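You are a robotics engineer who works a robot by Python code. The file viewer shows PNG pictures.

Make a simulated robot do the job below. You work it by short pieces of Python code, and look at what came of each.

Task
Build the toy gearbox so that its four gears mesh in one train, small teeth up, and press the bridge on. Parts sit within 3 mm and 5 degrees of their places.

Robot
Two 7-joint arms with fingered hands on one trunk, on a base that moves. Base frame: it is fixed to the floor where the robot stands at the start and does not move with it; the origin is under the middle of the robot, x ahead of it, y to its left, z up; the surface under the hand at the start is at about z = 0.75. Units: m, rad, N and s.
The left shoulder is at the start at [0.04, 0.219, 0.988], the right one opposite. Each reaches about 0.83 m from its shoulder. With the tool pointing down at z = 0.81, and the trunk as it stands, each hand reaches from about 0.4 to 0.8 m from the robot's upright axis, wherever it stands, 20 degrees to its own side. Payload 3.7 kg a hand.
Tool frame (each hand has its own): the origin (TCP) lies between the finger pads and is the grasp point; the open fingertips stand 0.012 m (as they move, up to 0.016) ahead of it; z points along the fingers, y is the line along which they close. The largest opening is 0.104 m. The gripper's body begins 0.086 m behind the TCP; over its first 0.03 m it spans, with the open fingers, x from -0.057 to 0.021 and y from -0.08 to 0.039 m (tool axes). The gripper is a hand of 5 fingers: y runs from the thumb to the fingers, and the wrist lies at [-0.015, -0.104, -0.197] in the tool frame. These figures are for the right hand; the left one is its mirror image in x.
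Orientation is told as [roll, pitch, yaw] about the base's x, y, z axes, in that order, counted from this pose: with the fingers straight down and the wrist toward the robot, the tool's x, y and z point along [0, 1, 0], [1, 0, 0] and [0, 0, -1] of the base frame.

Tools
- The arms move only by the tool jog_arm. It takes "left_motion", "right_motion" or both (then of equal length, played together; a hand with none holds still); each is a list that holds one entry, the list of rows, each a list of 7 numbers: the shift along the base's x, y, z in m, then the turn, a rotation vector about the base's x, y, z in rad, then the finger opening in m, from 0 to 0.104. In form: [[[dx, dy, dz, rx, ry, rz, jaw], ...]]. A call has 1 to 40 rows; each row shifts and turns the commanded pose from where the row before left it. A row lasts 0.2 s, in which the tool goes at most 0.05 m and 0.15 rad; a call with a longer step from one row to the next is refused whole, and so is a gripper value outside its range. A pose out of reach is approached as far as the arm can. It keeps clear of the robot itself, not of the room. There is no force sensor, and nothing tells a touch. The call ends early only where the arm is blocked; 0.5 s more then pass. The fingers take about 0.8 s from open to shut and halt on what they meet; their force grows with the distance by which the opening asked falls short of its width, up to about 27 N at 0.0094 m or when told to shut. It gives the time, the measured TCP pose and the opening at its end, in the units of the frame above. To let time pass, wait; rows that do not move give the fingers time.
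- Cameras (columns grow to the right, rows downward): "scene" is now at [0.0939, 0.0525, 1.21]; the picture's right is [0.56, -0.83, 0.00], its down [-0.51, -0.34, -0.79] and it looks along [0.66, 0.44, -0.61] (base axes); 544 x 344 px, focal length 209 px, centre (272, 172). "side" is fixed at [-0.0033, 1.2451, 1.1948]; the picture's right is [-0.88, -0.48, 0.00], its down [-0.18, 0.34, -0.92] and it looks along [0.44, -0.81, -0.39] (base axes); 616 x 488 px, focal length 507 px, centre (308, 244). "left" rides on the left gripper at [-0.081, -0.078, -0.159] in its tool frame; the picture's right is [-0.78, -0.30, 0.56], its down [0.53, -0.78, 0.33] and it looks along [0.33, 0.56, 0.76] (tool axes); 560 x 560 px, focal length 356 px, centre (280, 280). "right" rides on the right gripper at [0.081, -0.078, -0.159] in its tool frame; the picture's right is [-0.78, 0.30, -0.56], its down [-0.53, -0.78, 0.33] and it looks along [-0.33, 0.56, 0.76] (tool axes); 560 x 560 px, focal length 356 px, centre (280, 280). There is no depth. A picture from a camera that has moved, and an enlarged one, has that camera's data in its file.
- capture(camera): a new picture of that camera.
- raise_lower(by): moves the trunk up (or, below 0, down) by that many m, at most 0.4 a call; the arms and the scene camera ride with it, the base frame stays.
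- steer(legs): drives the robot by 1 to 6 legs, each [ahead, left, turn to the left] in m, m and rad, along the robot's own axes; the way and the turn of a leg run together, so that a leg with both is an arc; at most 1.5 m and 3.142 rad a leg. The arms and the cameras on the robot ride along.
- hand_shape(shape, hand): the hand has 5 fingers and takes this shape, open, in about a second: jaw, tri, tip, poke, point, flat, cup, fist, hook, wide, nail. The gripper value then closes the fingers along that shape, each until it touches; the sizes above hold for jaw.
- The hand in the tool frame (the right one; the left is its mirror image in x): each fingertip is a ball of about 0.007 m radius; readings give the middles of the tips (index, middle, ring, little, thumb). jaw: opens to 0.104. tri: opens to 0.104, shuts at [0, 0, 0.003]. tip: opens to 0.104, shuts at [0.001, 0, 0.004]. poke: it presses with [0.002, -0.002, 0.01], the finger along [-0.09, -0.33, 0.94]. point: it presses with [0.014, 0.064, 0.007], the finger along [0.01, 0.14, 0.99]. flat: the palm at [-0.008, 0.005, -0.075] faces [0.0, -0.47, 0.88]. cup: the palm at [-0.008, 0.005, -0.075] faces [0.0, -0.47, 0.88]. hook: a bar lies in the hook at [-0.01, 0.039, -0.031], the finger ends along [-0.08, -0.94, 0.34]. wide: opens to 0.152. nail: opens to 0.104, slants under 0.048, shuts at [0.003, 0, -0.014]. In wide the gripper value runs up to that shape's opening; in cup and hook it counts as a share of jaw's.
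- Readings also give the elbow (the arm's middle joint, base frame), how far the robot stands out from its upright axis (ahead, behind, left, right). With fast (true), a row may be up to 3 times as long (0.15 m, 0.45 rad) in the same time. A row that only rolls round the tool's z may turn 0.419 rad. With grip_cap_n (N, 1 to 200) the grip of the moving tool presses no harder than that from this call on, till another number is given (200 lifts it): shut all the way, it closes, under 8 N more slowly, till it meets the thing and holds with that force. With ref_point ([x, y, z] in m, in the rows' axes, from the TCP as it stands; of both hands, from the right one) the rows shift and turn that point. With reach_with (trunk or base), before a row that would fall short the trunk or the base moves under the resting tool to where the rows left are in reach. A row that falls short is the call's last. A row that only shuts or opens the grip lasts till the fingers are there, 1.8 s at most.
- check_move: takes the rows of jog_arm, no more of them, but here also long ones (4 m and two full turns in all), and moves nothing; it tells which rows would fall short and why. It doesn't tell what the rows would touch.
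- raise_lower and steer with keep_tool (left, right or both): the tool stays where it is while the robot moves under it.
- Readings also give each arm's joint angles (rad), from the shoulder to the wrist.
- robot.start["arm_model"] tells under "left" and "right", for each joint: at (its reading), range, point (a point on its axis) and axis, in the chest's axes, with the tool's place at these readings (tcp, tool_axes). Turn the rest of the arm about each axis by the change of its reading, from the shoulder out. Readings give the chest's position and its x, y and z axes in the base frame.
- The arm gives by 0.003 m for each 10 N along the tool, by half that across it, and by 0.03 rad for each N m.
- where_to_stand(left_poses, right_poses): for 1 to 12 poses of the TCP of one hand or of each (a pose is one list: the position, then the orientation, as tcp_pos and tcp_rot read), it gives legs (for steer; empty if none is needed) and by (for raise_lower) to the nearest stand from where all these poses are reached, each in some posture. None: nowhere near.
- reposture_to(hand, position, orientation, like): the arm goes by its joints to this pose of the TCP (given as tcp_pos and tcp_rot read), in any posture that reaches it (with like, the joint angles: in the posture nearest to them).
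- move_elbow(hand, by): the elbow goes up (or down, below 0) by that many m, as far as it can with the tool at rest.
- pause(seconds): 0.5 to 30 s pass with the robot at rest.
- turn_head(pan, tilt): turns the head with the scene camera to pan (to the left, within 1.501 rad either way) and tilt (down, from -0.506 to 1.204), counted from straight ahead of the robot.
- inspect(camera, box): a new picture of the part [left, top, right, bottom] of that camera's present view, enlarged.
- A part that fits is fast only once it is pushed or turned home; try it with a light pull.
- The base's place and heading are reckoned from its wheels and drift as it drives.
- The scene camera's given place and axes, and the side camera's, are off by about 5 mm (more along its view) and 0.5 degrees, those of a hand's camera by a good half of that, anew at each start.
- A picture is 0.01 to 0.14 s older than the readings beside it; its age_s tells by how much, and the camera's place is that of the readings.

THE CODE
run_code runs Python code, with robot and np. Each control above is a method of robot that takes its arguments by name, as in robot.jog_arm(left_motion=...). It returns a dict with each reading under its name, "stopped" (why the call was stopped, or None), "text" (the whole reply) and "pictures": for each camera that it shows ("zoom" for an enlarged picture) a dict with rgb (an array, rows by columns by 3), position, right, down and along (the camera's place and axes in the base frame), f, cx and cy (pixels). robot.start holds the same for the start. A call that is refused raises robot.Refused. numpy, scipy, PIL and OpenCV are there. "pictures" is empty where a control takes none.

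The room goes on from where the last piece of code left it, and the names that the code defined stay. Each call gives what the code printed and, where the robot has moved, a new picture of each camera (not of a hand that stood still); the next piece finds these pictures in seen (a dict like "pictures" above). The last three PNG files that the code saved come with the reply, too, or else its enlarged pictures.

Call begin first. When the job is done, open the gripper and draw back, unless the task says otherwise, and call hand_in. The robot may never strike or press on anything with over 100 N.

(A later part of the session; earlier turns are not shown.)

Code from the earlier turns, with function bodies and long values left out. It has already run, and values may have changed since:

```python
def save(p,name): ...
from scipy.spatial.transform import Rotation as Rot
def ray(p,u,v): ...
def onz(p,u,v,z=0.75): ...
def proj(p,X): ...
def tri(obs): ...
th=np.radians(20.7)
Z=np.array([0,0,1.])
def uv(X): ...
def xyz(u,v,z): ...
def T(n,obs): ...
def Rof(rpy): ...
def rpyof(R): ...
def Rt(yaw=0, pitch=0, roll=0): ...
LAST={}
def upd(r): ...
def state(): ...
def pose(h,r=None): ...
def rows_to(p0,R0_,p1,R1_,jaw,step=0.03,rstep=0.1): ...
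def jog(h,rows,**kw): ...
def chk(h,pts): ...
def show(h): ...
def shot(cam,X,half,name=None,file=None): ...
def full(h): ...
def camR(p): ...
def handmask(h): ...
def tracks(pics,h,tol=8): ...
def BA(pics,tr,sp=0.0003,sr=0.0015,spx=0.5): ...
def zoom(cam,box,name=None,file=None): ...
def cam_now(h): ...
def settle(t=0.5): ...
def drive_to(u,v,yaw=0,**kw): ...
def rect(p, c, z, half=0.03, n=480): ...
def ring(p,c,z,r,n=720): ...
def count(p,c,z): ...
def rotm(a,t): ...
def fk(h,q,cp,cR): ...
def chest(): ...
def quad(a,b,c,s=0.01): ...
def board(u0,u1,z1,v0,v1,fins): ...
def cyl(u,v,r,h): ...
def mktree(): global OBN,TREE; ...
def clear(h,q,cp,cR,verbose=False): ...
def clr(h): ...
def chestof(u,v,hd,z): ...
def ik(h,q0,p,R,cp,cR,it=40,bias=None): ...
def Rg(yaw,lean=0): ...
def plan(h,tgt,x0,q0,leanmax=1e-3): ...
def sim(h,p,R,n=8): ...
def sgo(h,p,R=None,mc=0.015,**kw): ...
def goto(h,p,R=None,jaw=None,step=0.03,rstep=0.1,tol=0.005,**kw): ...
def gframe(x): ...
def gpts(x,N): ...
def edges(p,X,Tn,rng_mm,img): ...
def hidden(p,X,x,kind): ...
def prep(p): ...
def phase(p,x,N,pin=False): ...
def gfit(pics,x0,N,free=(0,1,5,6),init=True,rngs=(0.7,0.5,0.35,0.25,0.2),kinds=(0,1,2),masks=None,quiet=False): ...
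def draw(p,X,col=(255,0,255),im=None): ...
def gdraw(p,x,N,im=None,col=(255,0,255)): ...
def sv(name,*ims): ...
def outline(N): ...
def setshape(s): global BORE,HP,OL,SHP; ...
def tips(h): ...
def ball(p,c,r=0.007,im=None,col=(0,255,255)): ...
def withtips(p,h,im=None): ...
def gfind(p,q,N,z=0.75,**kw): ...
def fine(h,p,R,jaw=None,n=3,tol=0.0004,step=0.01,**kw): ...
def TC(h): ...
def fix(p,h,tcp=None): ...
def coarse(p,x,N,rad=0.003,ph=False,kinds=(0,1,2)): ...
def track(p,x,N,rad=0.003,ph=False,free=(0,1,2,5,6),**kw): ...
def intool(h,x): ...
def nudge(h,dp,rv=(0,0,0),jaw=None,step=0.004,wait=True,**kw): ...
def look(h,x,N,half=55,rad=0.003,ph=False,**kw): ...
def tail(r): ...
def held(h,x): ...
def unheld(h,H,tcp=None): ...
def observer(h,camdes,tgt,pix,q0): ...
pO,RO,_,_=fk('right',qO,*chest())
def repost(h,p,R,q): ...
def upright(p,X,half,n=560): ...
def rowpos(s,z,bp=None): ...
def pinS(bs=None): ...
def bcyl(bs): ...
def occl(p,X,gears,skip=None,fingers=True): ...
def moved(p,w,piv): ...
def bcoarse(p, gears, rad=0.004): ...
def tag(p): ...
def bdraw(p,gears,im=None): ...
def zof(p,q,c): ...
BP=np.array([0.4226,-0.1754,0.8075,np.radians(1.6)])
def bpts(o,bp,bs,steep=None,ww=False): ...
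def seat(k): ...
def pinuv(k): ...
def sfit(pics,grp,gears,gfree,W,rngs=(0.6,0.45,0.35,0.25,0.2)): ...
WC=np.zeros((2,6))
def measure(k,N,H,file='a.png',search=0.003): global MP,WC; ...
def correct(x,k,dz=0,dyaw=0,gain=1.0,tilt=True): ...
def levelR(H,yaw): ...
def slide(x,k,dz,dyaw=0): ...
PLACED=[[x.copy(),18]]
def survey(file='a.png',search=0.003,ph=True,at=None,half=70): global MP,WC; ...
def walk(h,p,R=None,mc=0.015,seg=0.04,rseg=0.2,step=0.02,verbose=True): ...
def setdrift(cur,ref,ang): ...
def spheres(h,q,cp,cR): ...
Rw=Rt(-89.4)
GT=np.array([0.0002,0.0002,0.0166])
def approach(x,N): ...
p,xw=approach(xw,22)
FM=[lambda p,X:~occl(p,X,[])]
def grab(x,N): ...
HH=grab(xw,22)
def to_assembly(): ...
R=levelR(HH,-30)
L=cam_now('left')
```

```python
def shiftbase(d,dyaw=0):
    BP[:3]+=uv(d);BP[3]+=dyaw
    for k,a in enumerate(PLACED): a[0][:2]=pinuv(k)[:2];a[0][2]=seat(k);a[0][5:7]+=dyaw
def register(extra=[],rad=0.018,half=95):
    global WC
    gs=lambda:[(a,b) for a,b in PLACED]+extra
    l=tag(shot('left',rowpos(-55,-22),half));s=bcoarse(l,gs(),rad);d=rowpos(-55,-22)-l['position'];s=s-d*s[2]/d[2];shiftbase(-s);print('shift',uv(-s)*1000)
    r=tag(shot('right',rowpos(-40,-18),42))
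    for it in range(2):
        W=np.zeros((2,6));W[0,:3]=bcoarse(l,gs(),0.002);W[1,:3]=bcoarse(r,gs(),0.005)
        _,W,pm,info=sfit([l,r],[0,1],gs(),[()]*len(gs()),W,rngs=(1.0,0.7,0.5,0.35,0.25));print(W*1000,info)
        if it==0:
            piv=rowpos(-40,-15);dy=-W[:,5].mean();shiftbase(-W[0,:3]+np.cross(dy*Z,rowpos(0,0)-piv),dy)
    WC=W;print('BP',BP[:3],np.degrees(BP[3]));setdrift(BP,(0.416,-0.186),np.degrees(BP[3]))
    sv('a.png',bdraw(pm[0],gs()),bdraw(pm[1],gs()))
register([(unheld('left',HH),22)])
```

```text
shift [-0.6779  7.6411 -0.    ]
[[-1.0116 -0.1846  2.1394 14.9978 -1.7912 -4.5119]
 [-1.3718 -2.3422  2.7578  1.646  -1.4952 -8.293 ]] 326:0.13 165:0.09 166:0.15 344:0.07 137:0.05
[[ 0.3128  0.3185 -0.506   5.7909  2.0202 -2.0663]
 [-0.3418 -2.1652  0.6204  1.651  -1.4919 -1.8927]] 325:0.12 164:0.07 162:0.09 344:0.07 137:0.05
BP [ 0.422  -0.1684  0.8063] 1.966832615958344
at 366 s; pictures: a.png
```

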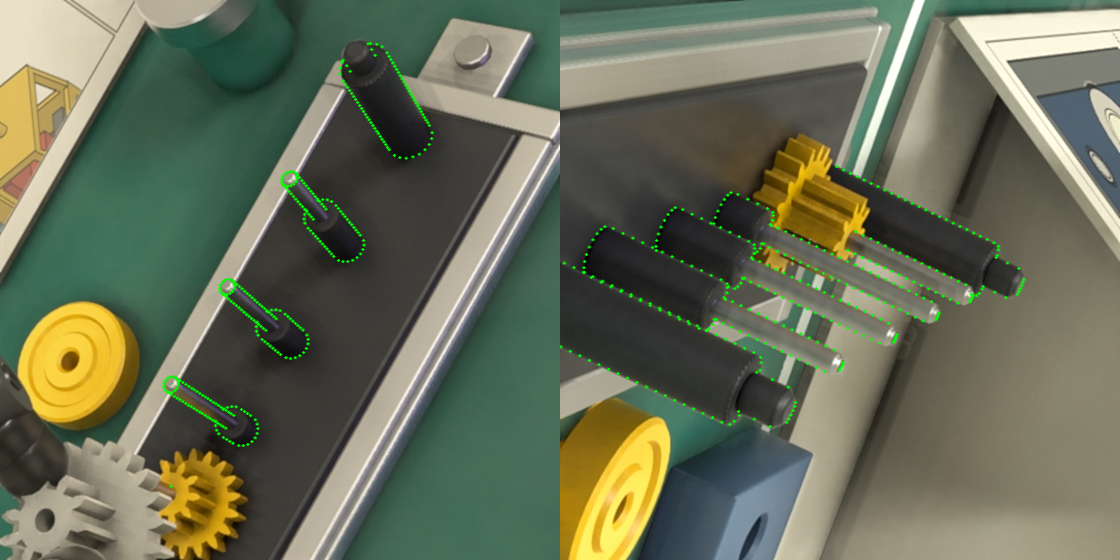

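```python
PIT=np.pi*0.0015
def mesherr(x,N,k):
    al=-np.pi/2+BP[3];sp=0.0075*(PLACED[k-1][0][6]-al);sw=-0.00075*N*(x[5]-al-np.pi)
    e=(sp-sw)%PIT-PIT/2;return e,-e/(0.00075*N)
def hover(k,N,H,up=14,yaw=-25):
    R=levelR(H,yaw);x=unheld('left',H,(np.zeros(3),R));e,dy=mesherr(x,N,k);R=Rot.from_rotvec(dy*Z).as_matrix()@R
    sgo('left',rowpos(pinS()[k],up)-R@H[0],R,step=0.015);settle();show('left');clr('left')
def rep(x,N,k):
    e,dy=mesherr(x,N,k);print('    mesh err %.2f mm -> turn %.2f deg; lower pinion phase %.1f'%(e*1000,np.degrees(dy),np.degrees(PLACED[k-1][0][6]-BP[3])%36));return dy
p,x=look('left',unheld('left',HH),22,free=range(7),rad=0.001,masks=FM);HH=held('left',x)
hover(1,22,HH);x,HH=measure(1,22,HH);dy=rep(x,22,1)
```

```text
gear N=22 uvz [ 0.3897 -0.1595  0.852 ] tilt [-0.1 -0.5] ph 5.64 23.60  med 0.033 mm inl 139/162
   in tool [ 0.341   0.4935 16.2465]
left uvz [ 0.4226 -0.1971  0.8376] rpy [ -0.1  -0.7 -19.6] w 0.0158 q [1.407, 0.85, -1.606, 1.607, 1.121, -0.824, 0.56] elbow [0.0988 0.0351 1.0807]
clear 0.095 hand-capb; wall 0.427 hand
off pin 2: du 0.02 dv -2.45  over tip 14.73 over seat 50.30 tilt [-0.02 -0.4 ] | left only [ 0.07 -2.42 14.44] | in tool [ 0.41  0.57 16.41]
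    46:0.03 73:0.03 171:0.04 268:0.05 172:0.05 169:0.05 148:0.04 85:0.03 157:0.03 340:0.08 137:0.05 151:0.05
    mesh err -0.16 mm -> turn 0.55 deg; lower pinion phase 22.6
at 369 s; pictures: scene, left, side, a.png
```

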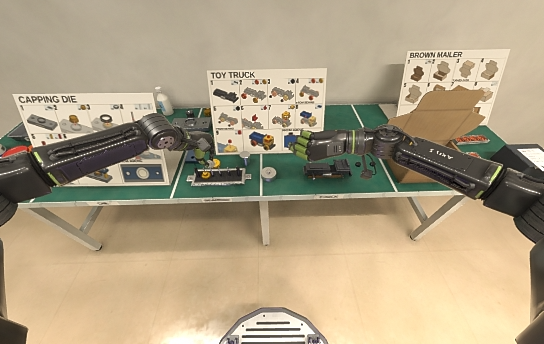

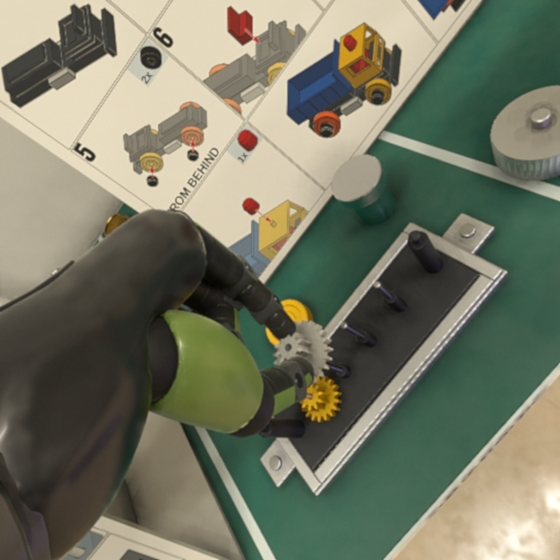

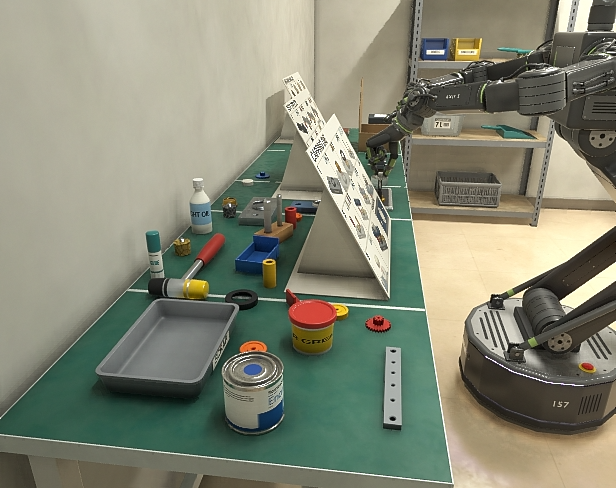

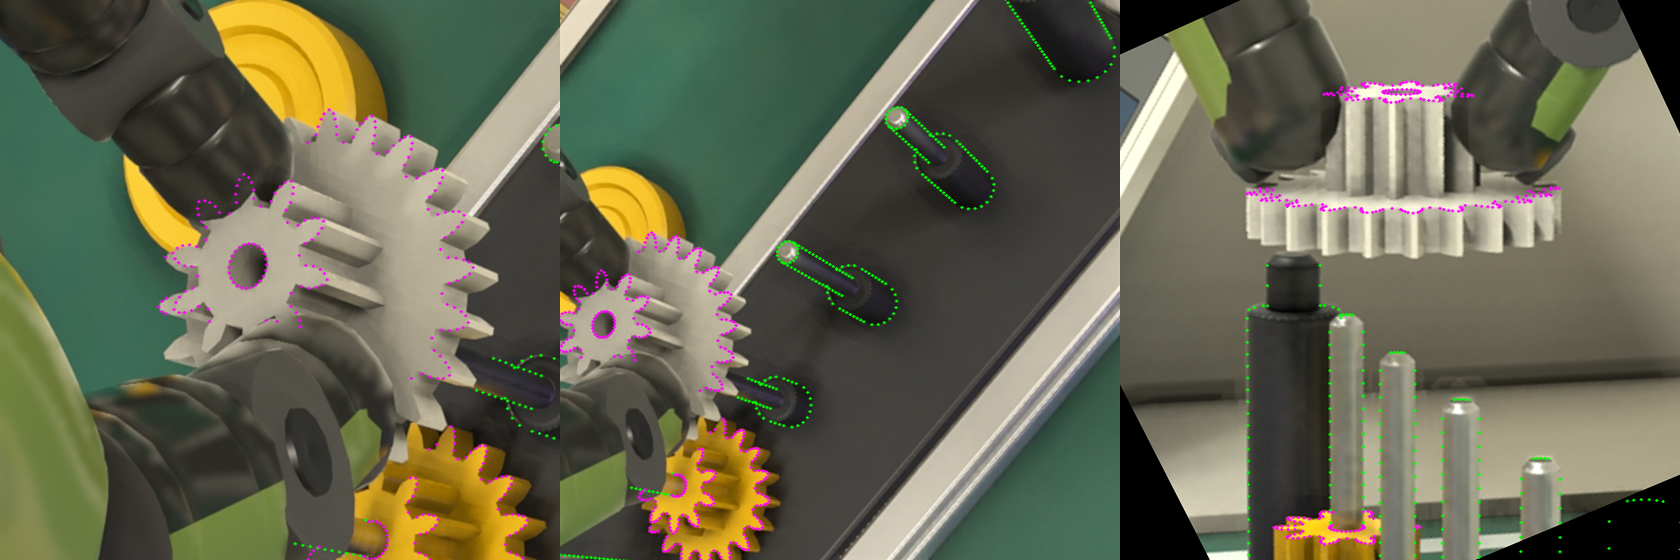

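```python
def enter(x,k,N):
    global HH
    correct(x,k,dz=BP[2]+0.003-x[2],dyaw=mesherr(x,N,k)[1]);x,HH=measure(k,N,HH,file=None);rep(x,N,k)
    for it in range(6):
        off=np.hypot(*(x[:2]-pinuv(k)[:2]));h=x[2]-BP[2]
        if off<0.0005 and h<0.0022:
            correct(x,k,dz=-h-0.0035,tilt=False,gain=0.7);x,HH=measure(k,N,HH);rep(x,N,k);return x
        correct(x,k,dz=0.0013-h,tilt=False,gain=0.8);x,HH=measure(k,N,HH,file=None)
    print('not entered');return x
x=enter(x,1,22)
```

```text
off pin 2: du 1.46 dv 0.08  over tip 3.44 over seat 39.01 tilt [-0.07  0.14] | left only [1.33 0.06 3.5 ] | in tool [ 0.43  0.58 16.45]
    41:0.05 58:0.03 174:0.04 231:0.05 106:0.05 172:0.04 150:0.05 124:0.04 160:0.03 313:0.08 138:0.05 158:0.05
    mesh err -0.05 mm -> turn 0.19 deg; lower pinion phase 22.5
off pin 2: du 0.61 dv 0.18  over tip 0.79 over seat 36.36 tilt [0.22 2.26] | left only [0.39 0.15 1.04] | in tool [ 0.07  0.76 16.33]
    39:0.04 43:0.03 178:0.03 224:0.05 85:0.05 186:0.04 141:0.04 124:0.03 178:0.03 304:0.09 138:0.04 177:0.05
off pin 2: du 0.70 dv 0.10  over tip 0.91 over seat 36.48 tilt [0.25 2.34] | left only [0.44 0.04 1.31] | in tool [ 0.03  0.75 16.26]
    45:0.04 41:0.03 180:0.03 224:0.06 86:0.04 186:0.04 139:0.04 124:0.03 176:0.03 303:0.09 138:0.04 179:0.05
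off pin 2: du -0.51 dv 0.28  over tip 1.44 over seat 37.01 tilt [0.29 2.38] | left only [-0.65  0.24  1.67] | in tool [ 0.07  0.78 16.34]
    44:0.04 43:0.03 180:0.03 217:0.05 86:0.05 189:0.04 139:0.04 125:0.03 174:0.03 304:0.09 137:0.04 175:0.05
off pin 2: du -0.59 dv 0.37  over tip 1.44 over seat 37.01 tilt [0.35 1.52] | left only [-0.77  0.32  1.7 ] | in tool [-0.25  0.36 15.88]
    47:0.05 40:0.03 182:0.03 218:0.06 83:0.04 185:0.05 141:0.04 124:0.03 166:0.03 303:0.09 137:0.04 169:0.05
off pin 2: du -0.58 dv 0.32  over tip 1.48 over seat 37.05 tilt [0.36 1.47] | left only [-0.75  0.26  1.7 ] | in tool [ 0.16  0.67 16.4 ]
    43:0.04 42:0.03 184:0.03 219:0.05 86:0.05 186:0.04 141:0.04 124:0.03 169:0.03 303:0.09 137:0.04 170:0.05
off pin 2: du -0.35 dv 0.76  over tip 1.32 over seat 36.89 tilt [0.31 0.71] | left only [-0.56  0.71  1.63] | in tool [ 0.6   0.75 16.52]
    48:0.04 43:0.03 170:0.03 220:0.05 87:0.04 178:0.04 139:0.04 128:0.03 176:0.03 303:0.08 141:0.04 174:0.05
not entered
at 376 s; pictures: scene, left, side, 615_zoom.png, 617_zoom.png, 619_zoom.png
```

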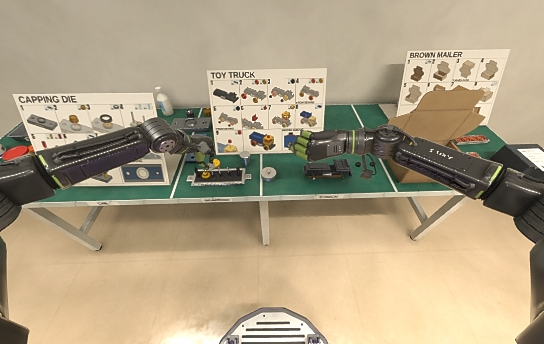

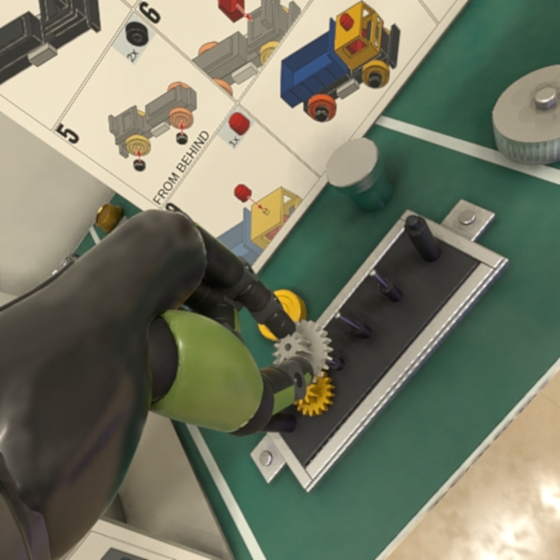

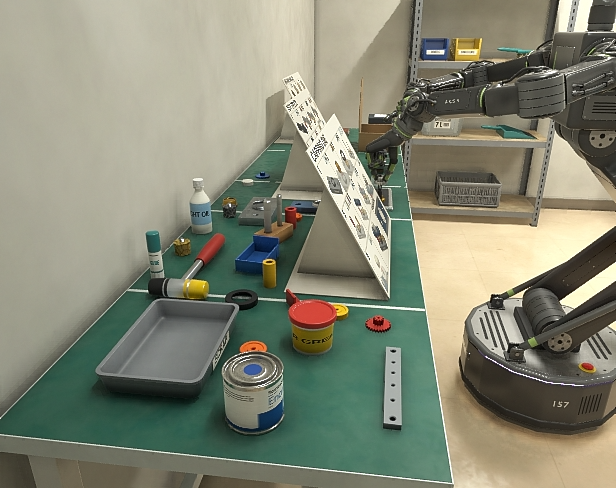

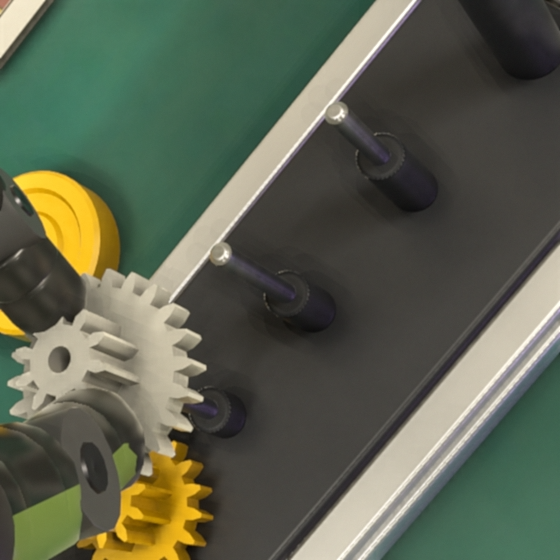

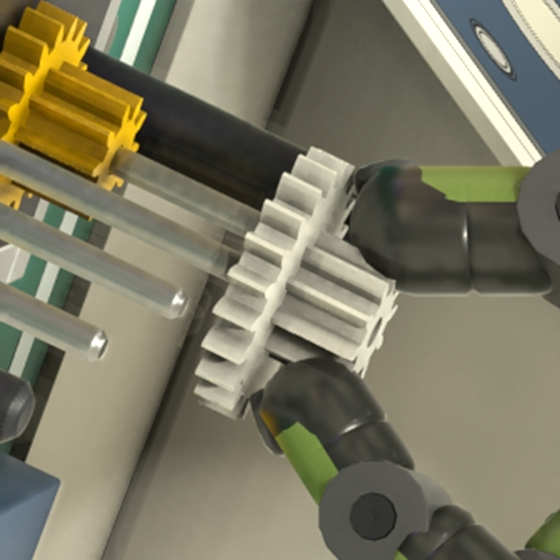

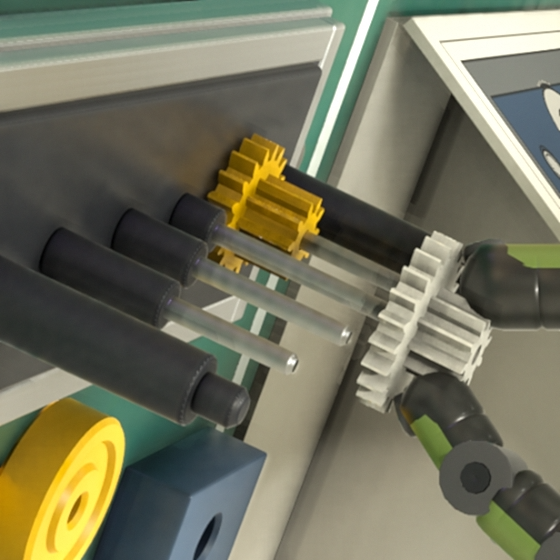

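```python
def enter2(x,k,N,tries=5):
    global HH
    for it in range(tries):
        h=x[2]-BP[2];t=pinuv(k);d=xyz(t[0]-x[0],t[1]-x[1],0)*(1 if it==0 else 0.8);dy=mesherr(x,N,k)[1]
        up=max(0,0.007-h)
        jog('left',[[*map(float,d+up*Z),0,0,float(dy),0.0]]+[[0,0,float((0.0013-h-up)/3),0,0,0,0.0]]*3);settle()
        x,HH=measure(k,N,HH,file=None);rep(x,N,k)
        if np.hypot(*(x[:2]-pinuv(k)[:2]))<0.00055 and x[2]-BP[2]<0.003:
            correct(x,k,dz=BP[2]-x[2]-0.0035,tilt=False,gain=0.5);x,HH=measure(k,N,HH);rep(x,N,k);return x
    print('not entered');return x
x=enter2(x,1,22)
```

```text
off pin 2: du 1.22 dv -0.50  over tip 1.51 over seat 37.08 tilt [0.21 0.24] | left only [ 1.1  -0.55  1.68] | in tool [ 0.6   0.75 16.5 ]
    45:0.05 52:0.03 172:0.03 215:0.05 104:0.04 177:0.04 144:0.04 123:0.03 161:0.03 308:0.09 137:0.04 159:0.04
    mesh err 0.09 mm -> turn -0.32 deg; lower pinion phase 22.5
off pin 2: du -0.17 dv -0.92  over tip 0.67 over seat 36.24 tilt [0.31 0.4 ] | left only [-0.39 -1.    0.99] | in tool [ 0.59  0.74 16.48]
    46:0.03 43:0.02 173:0.03 216:0.05 85:0.04 178:0.04 146:0.05 131:0.03 160:0.03 301:0.09 138:0.04 158:0.04
    mesh err -0.05 mm -> turn 0.16 deg; lower pinion phase 22.3
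off pin 2: du -0.29 dv -0.35  over tip 2.32 over seat 37.89 tilt [0.28 0.46] | left only [-0.47 -0.39  2.54] | in tool [ 0.63  0.78 16.56]
    45:0.05 43:0.03 171:0.03 220:0.05 87:0.05 176:0.04 145:0.04 124:0.03 159:0.02 309:0.09 138:0.04 161:0.05
    mesh err 0.07 mm -> turn -0.23 deg; lower pinion phase 22.2
off pin 2: du -0.16 dv 0.13  over tip -3.96 over seat 31.61 tilt [-0.46  0.64] | left only [-0.43  0.03 -3.55] | in tool [ 0.42  0.83 16.55]
    48:0.03 32:0.03 170:0.04 202:0.05 59:0.04 176:0.04 139:0.04 138:0.03 169:0.03 284:0.09 138:0.03 168:0.05
    mesh err 0.10 mm -> turn -0.35 deg; lower pinion phase 22.4
at 383 s; pictures: scene, left, side, a.png
```

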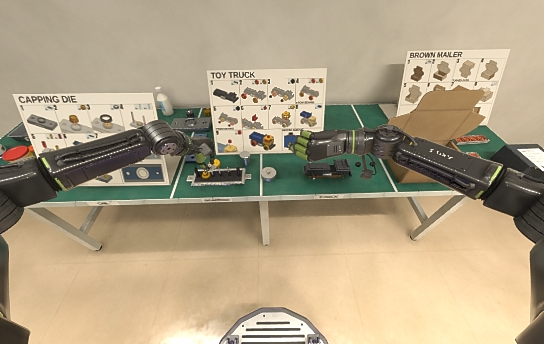

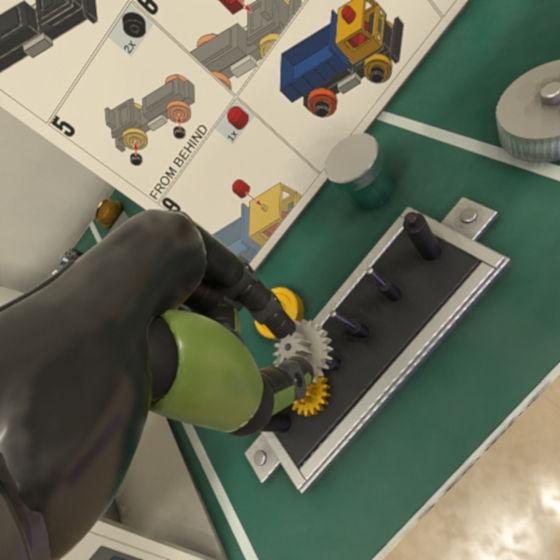

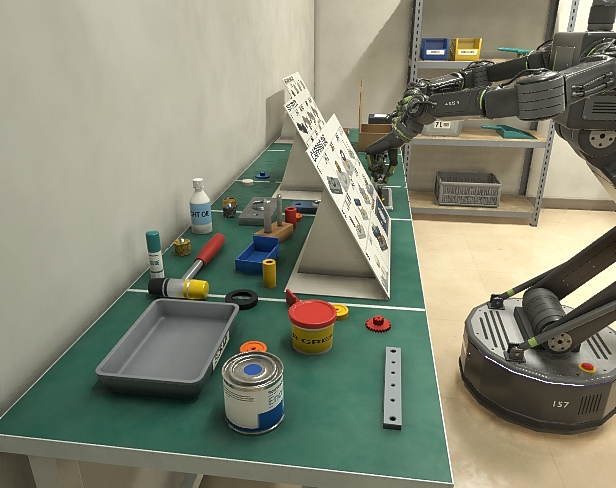

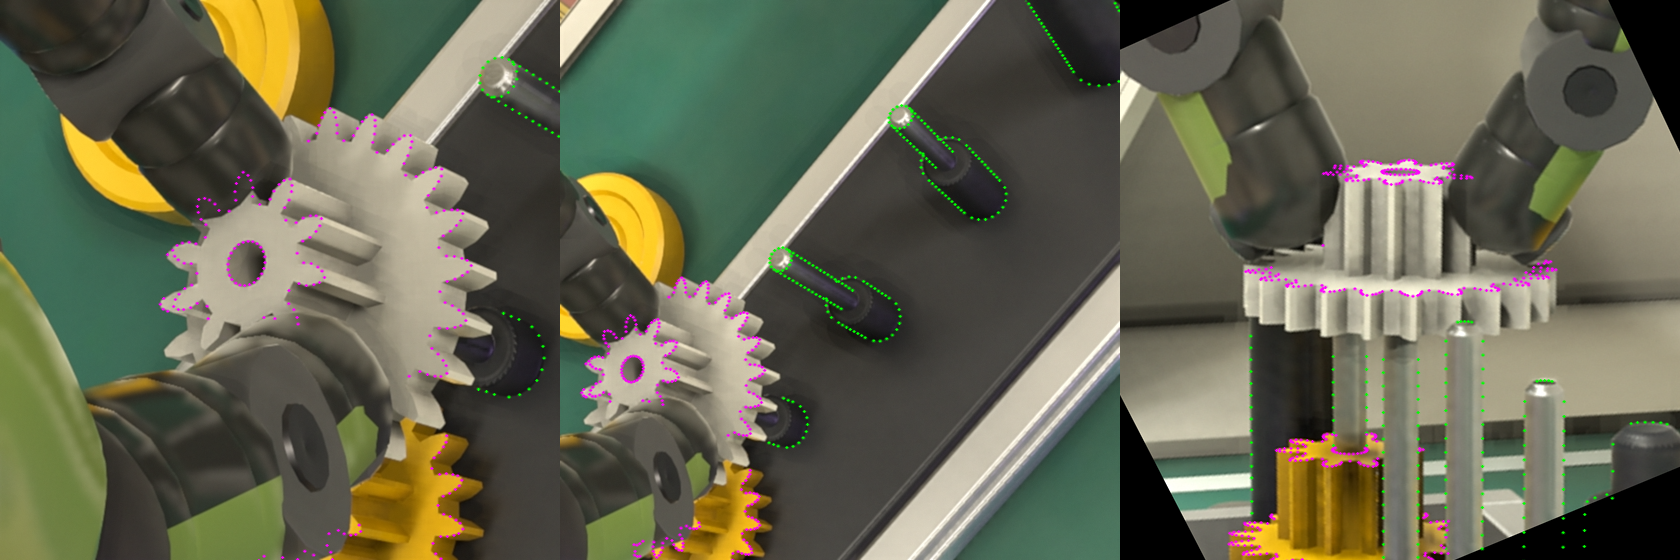

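```python
def lower(x,k,N,levels):
    global HH
    for lv in levels:
        if x[2]-seat(k)<lv+0.001: continue
        dz=seat(k)+lv-x[2];e,dy=mesherr(x,N,k)
        slide(x,k,dz,dy if (x[2]-seat(k)>0.0098 and abs(e)>0.00012) else 0);x,HH=measure(k,N,HH);rep(x,N,k)
        if abs(x[2]-seat(k)-lv)>0.0017 or np.degrees(np.abs(x[3:5]).max())>2.5: print('lag');break
    return x
x=lower(x,1,22,(0.026,0.018,0.0115))
```

```text
off pin 2: du -0.13 dv 0.13  over tip -9.22 over seat 26.35 tilt [0.24 0.44] | left only [-0.37  0.03 -8.92] | in tool [ 0.57  0.8  16.55]
    50:0.02 23:0.03 173:0.03 196:0.04 35:0.04 177:0.05 153:0.05 138:0.03 153:0.03 271:0.09 138:0.05 150:0.04
    mesh err 0.15 mm -> turn -0.53 deg; lower pinion phase 22.9
off pin 2: du 0.02 dv 0.00  over tip -17.95 over seat 17.62 tilt [0.22 0.25] | left only [  0.1   -0.   -18.06] | in tool [ 0.73  0.99 16.92]
    75:0.03 12:0.03 170:0.04 191:0.05 13:0.03 172:0.05 166:0.05 86:0.04 136:0.02 259:0.09 86:0.04 136:0.04
    mesh err 0.49 mm -> turn -1.69 deg; lower pinion phase 27.4
off pin 2: du -0.18 dv 0.05  over tip -25.13 over seat 10.44 tilt [-0.36  0.14] | left only [ -0.19  -0.03 -25.21] | in tool [ 0.33  1.25 16.67]
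    82:0.02 170:0.04 209:0.04 172:0.06 195:0.05 62:0.06 133:0.02 271:0.10 66:0.09 138:0.04
    mesh err 0.04 mm -> turn -0.14 deg; lower pinion phase 27.4
at 388 s; pictures: scene, left, side, a.png
```

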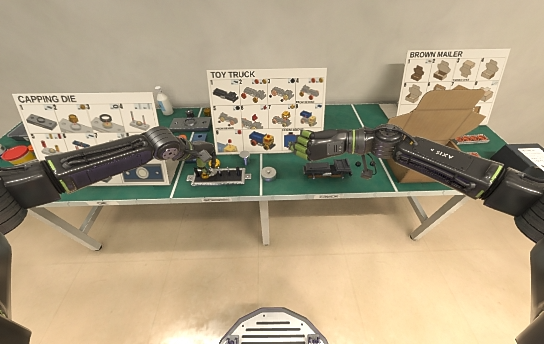

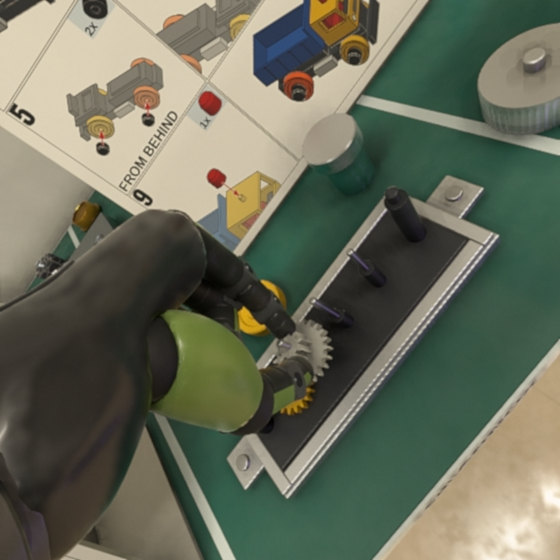

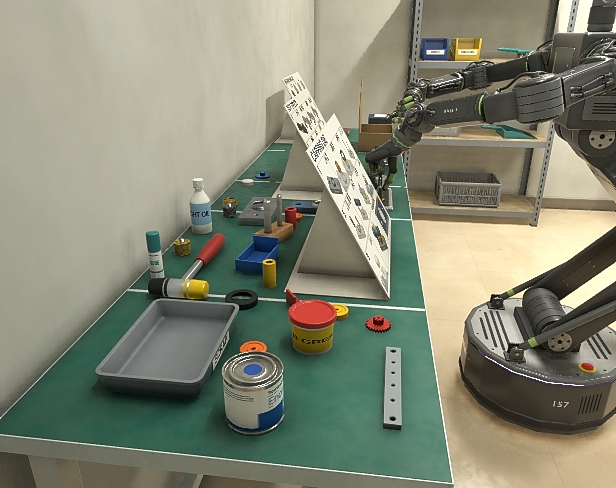

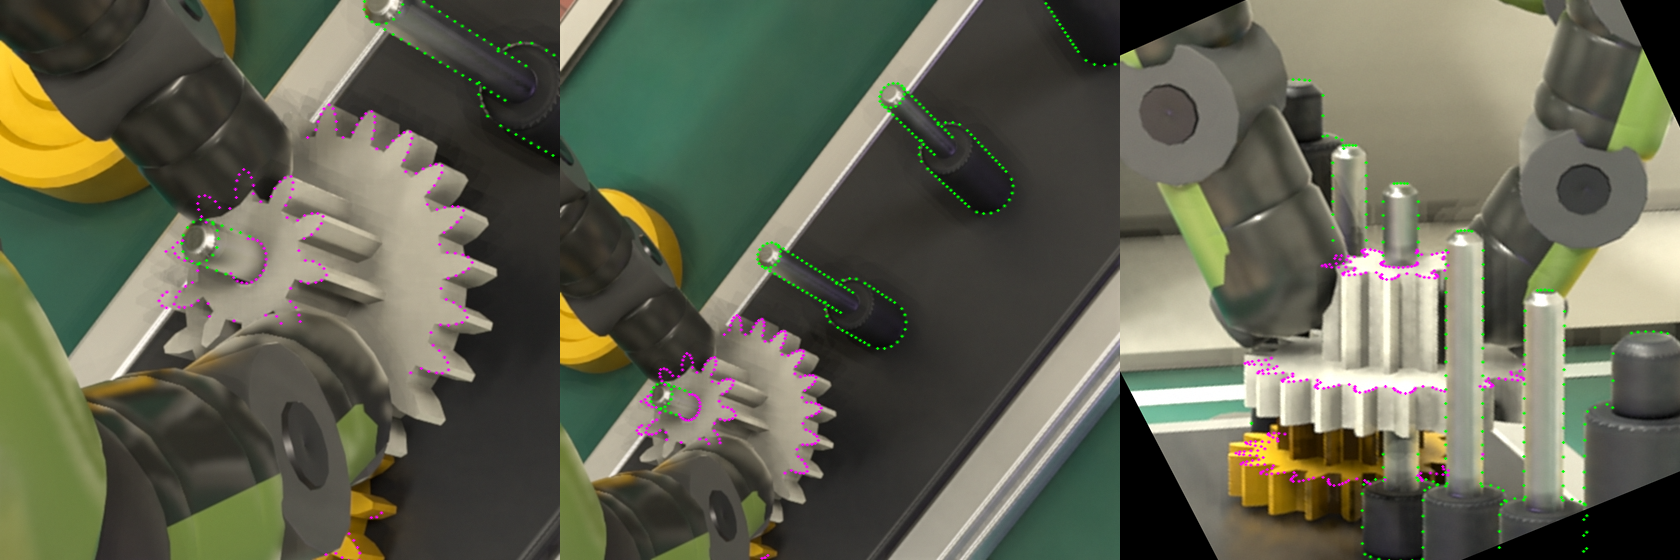

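```python
PLACED[0][0][6]=np.radians(22.4)+BP[3];PLACED[0][0][5]=np.radians(18.1-1.6)+BP[3];PLACED[0][0][:2]=pinuv(0)[:2]
_measure=measure
def measure(k,N,H,**kw):
    keep=[a[0].copy() for a in PLACED];x,H=_measure(k,N,H,**kw)
    if x[2]-BP[2]<0.008:
        for a,b in zip(PLACED,keep): a[0]=b
    return x,H
dy=rep(x,22,1);slide(x,1,0.0005,dy);x,HH=measure(1,22,HH,file=None);dy=rep(x,22,1)
if abs(mesherr(x,22,1)[0])>0.00015: slide(x,1,0,dy);x,HH=measure(1,22,HH,file=None);dy=rep(x,22,1)
if abs(mesherr(x,22,1)[0])<0.0002: x=lower(x,1,22,(0.007,0.0003))
```

```text
mesh err -0.62 mm -> turn 2.15 deg; lower pinion phase 22.4
off pin 2: du 0.00 dv 0.15  over tip -24.20 over seat 11.37 tilt [0.14 0.12] | left only [  0.01   0.1  -24.33] | in tool [ 0.5   0.97 16.78]
    83:0.02 12:0.10 166:0.04 203:0.04 172:0.06 186:0.06 51:0.06 121:0.02 265:0.09 60:0.09 125:0.05
    mesh err -0.06 mm -> turn 0.22 deg; lower pinion phase 22.4
off pin 2: du 0.01 dv -0.23  over tip -28.33 over seat 7.24 tilt [0.48 0.05] | left only [ -0.2   -0.34 -28.16] | in tool [ 0.65  0.94 16.71]
    90:0.02 161:0.04 212:0.04 160:0.05 209:0.05 34:0.08 123:0.03 281:0.09 107:0.12 124:0.04
    mesh err -0.16 mm -> turn 0.57 deg; lower pinion phase 22.4
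off pin 2: du 0.01 dv 0.13  over tip -34.60 over seat 0.97 tilt [0.04 0.08] | left only [ -0.17   0.05 -34.47] | in tool [ 0.42  1.02 16.67]
    92:0.03 165:0.04 217:0.04 172:0.05 215:0.06 16:0.05 120:0.03 279:0.09 20:0.06 119:0.04
    mesh err -0.11 mm -> turn 0.37 deg; lower pinion phase 22.4
at 392 s; pictures: scene, left, side, a.png
```

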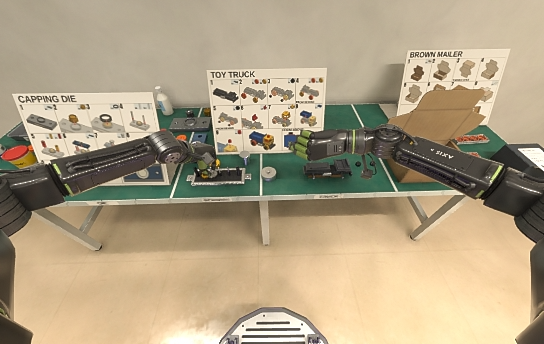

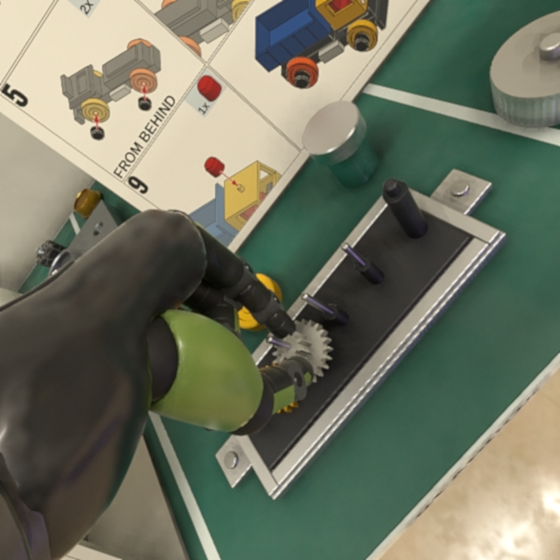

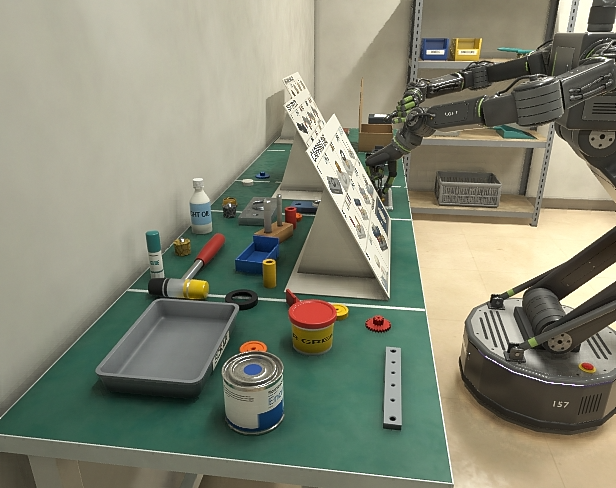

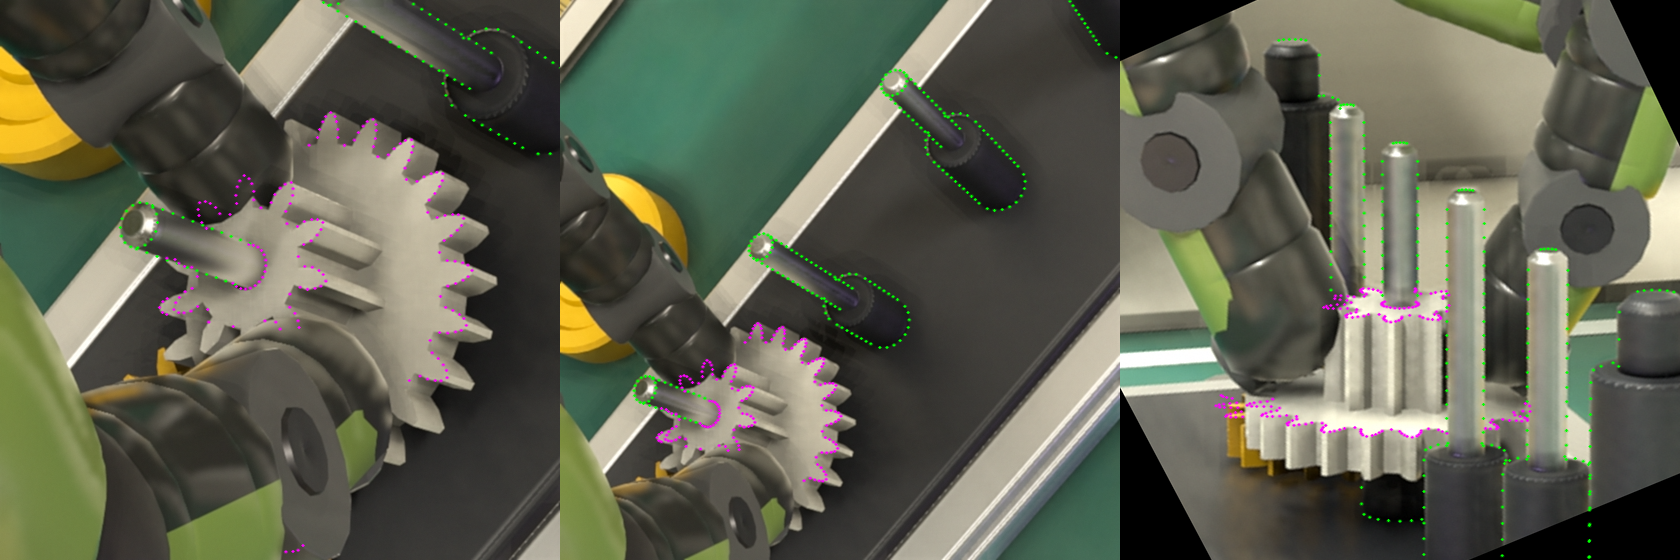

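```python
def release(x,k,N):
    nudge('left',[0,0,-max(0,x[2]-seat(k)-0.0002)])
    nudge('left',[0,0,0],jaw=0.025)
    nudge('left',[0,0,0.05],step=0.006)
    x=x.copy();x[2]=seat(k);x[3:5]=0;x[:2]=pinuv(k)[:2];PLACED.append([x,N])
    nudge('left',xyz(-0.005,0.02,0.01),step=0.01)
    survey()
    for j in range(1,len(PLACED)): rep(*PLACED[j],j)
release(x,1,22)
```

```text
210:0.04 199:0.05 306:0.04 312:0.07 48:0.06 173:0.05
gear 1 off [-0.08 -0.05] over seat 0.03 phases 18.6 24.6
gear 2 off [ 0.08 -0.06] over seat -0.03 phases 15.5 33.4
    mesh err -0.20 mm -> turn 0.70 deg; lower pinion phase 22.6
at 399 s; pictures: scene, left, side, a.png
```

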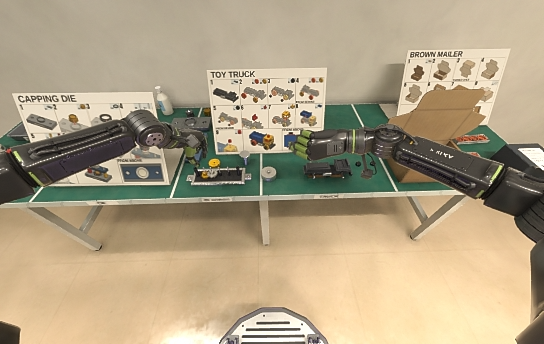

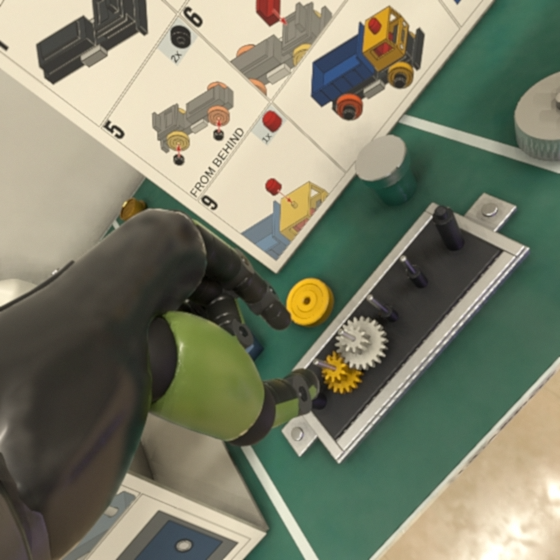

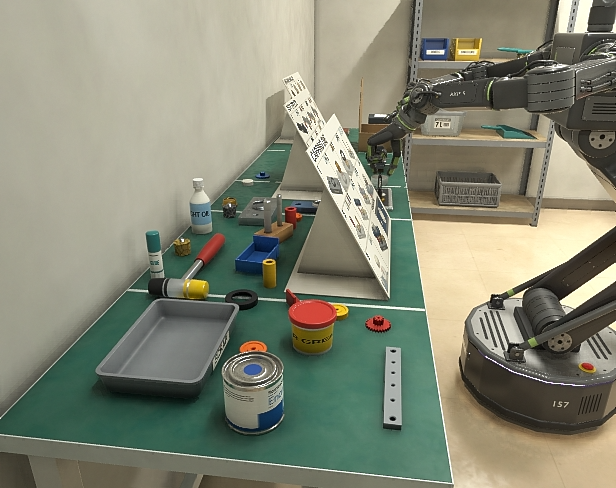

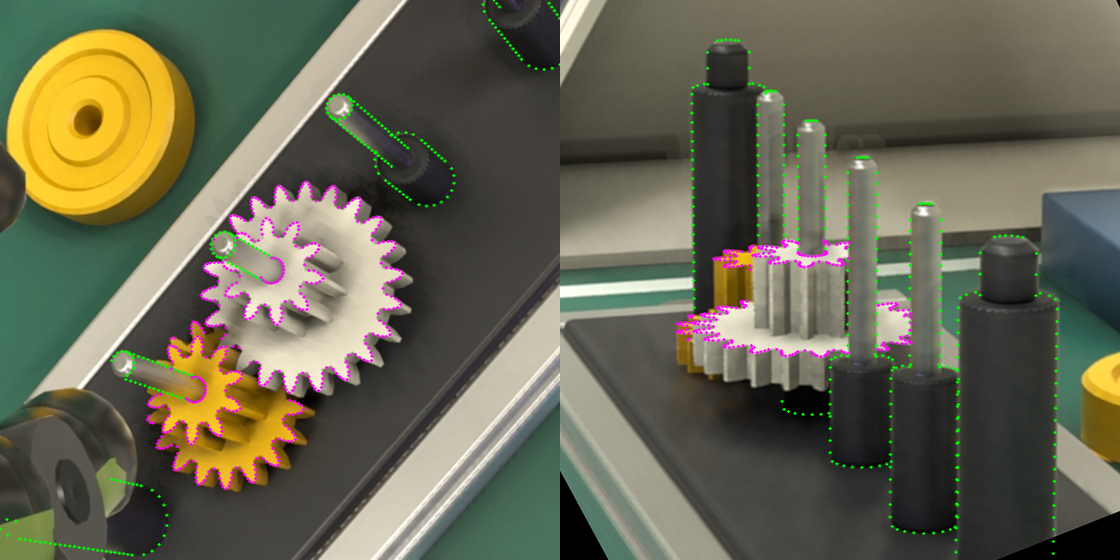

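```python
def park():
    goto('left',xyz(0.32,-0.18,1.0),Rt(-10),step=0.03,jaw=0.030)
    goto('right',pO+xyz(-0.12,-0.12,0.2),RO)
park()
drive_to(-0.15,0.24,0)
walk('left',xyz(0.40,0.475,0.87),Rt(-6),seg=0.1,verbose=False,step=0.03);settle()
p=shot('left',xyz(0.41,0.465,0.76),70)
xr=track(p,[0.408,0.467,0.751,0,0,0,0],26,0.014,True,masks=FM)
sv('a.png',gdraw(p,xr,26));show('left');clr('left');clr('right')
```

```text
base [-0.1539  0.239   0.    ] 2.1610160257198476 None []
gear N=26 uvz [0.3958 0.469  0.7512] tilt [0. 0.] ph 12.42 14.50  med 0.152 mm inl 36/123
left uvz [0.4006 0.4767 0.8698] rpy [-0.4 -0.2 -5.7] w 0.0305 q [1.484, 0.908, -1.588, 1.756, 1.023, -1.026, 0.871] elbow [0.0832 0.7049 1.0904]
clear 0.075 fing-capb; wall 0.433 fing
clear 0.258 fing-capb; wall 0.573 fing
at 410 s; pictures: scene, right, left, side, a.png
```

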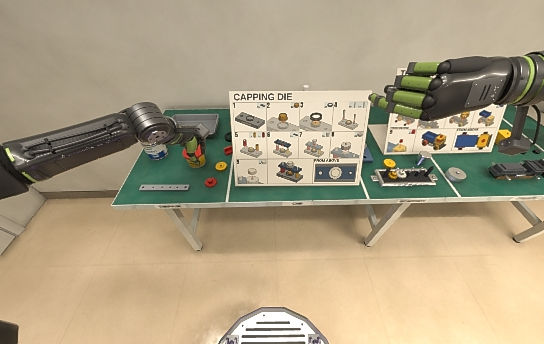

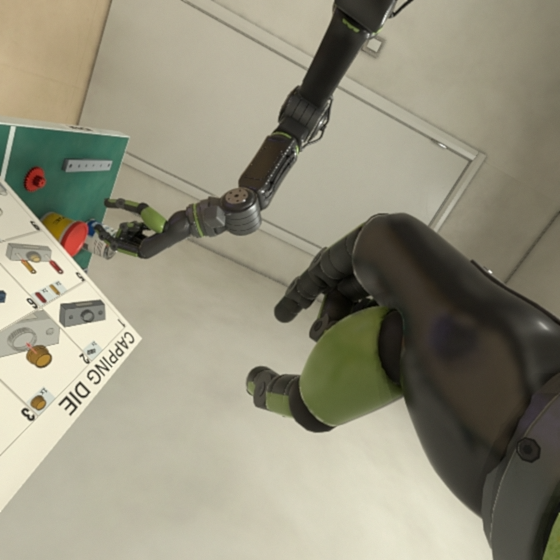

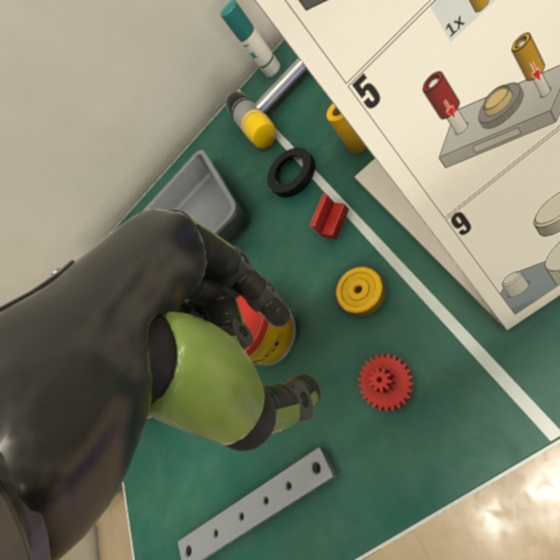

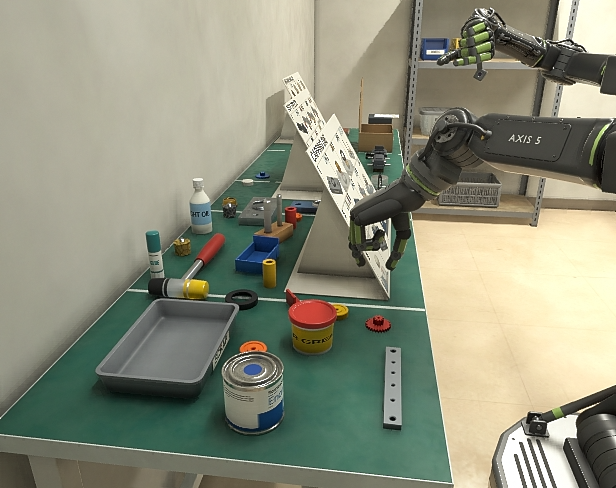

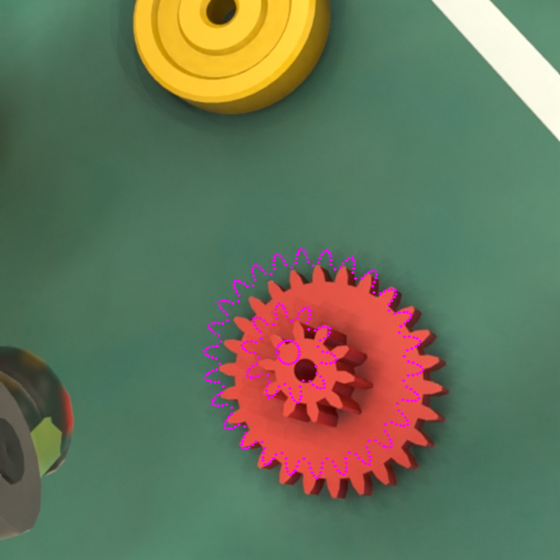

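```python
xr=track(p,[*uv(onz(p,305,370,0.767))[:2],0.751,0,0,0,0],26,0.002,True)
assert abs(xr[2]-0.751)<0.003
def gapyaw(x,want): 
    g=np.degrees(x[6])+18;return g+36*np.round((want-g)/36)
yw=gapyaw(xr,0);print(yw);setdrift(xr,(0.413,0.453),1.5)
walk('left',xyz(xr[0],xr[1],0.81),Rt(yw),verbose=False);settle()
p,xr=look('left',xr,26,rad=0.004,masks=FM)
p,xr=approach(xr,26);clr('left')
sv('a.png',gdraw(p,xr,26),zoom('side',[352,300,404,341])['rgb'])
```

```text
gear N=26 uvz [0.3912 0.4679 0.752 ] tilt [0. 0.] ph 12.42 13.72  med 0.032 mm inl 360/384
-4.278433160979461
gear N=26 uvz [0.3911 0.4682 0.7511] tilt [0. 0.] ph 12.29 13.70  med 0.024 mm inl 297/315
   in tool [ 1.479   0.8746 59.7716]
gear N=26 uvz [0.3906 0.4673 0.7515] tilt [0. 0.] ph 12.31 13.73  med 0.025 mm inl 230/241
   in tool [ 0.6825  0.9965 30.1825]
gear N=26 uvz [0.3914 0.4684 0.7507] tilt [0. 0.] ph 12.31 13.70  med 0.025 mm inl 230/237
   in tool [-0.2167  0.4475 18.0554]
gear N=26 uvz [0.3901 0.4678 0.7509] tilt [0. 0.] ph 12.32 13.78  med 0.026 mm inl 232/236
   in tool [-0.2438  0.0311 16.997 ]
clear 0.057 hand-capb; wall 0.436 fing
at 416 s; pictures: scene, left, side, a.png
```

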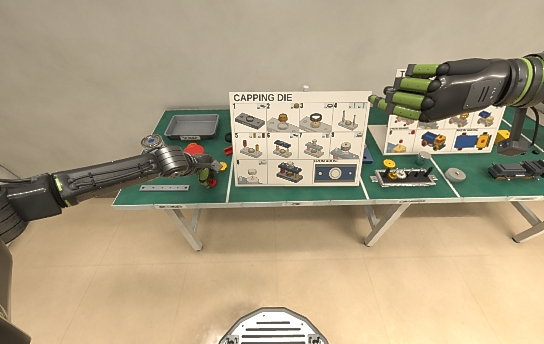

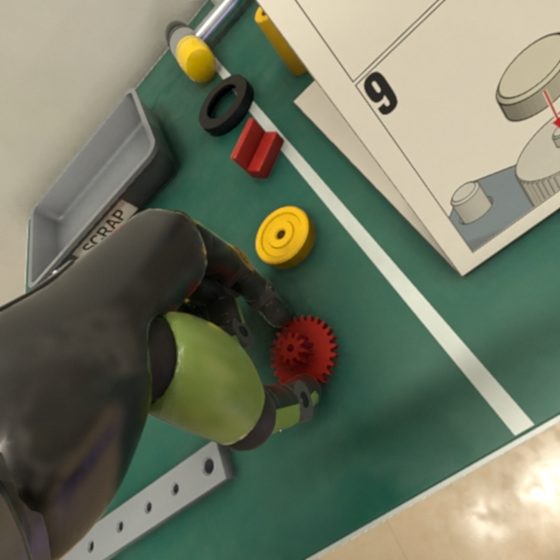

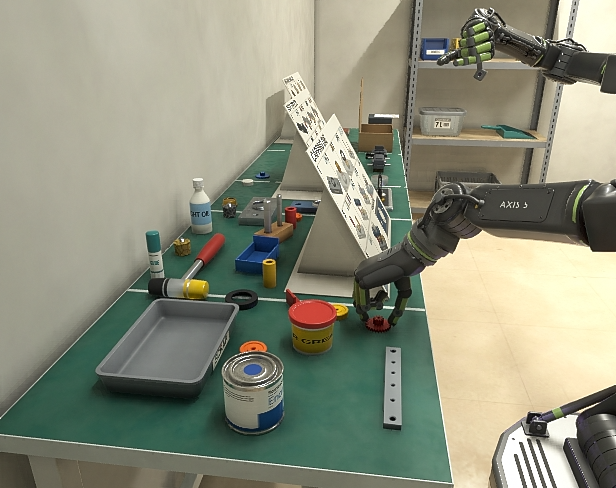

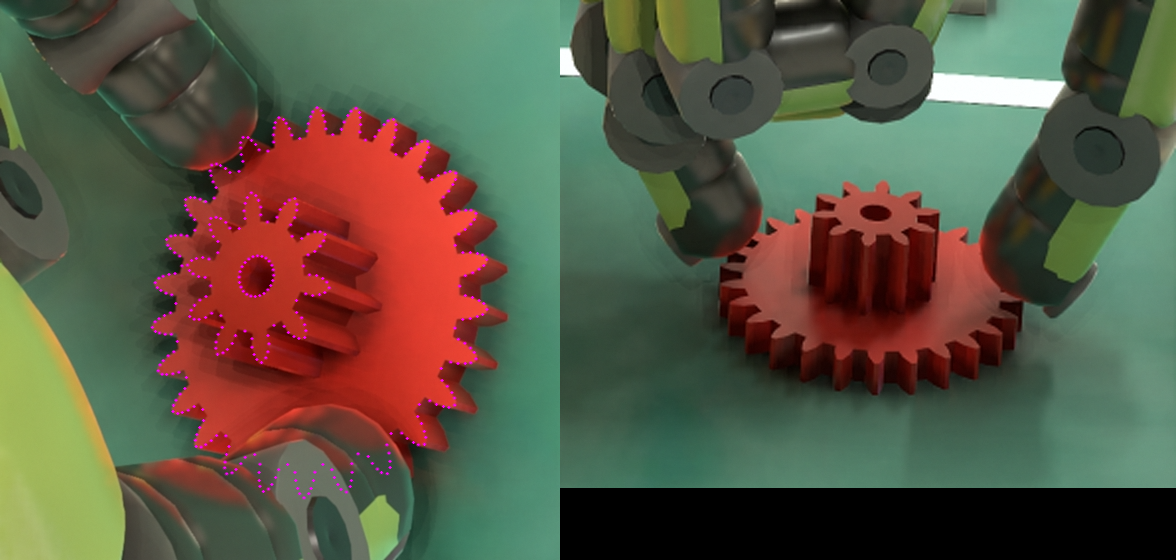

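```python
HH=grab(xr,26)
```

```text
0.0128
gear N=26 uvz [0.3909 0.4678 0.7627] tilt [-0.7 -0.1] ph 12.52 13.90  med 0.028 mm inl 215/227
   in tool [-0.5924 -0.4    16.409 ]
0.0127
at 422 s; pictures: scene, left, side, a.png
```

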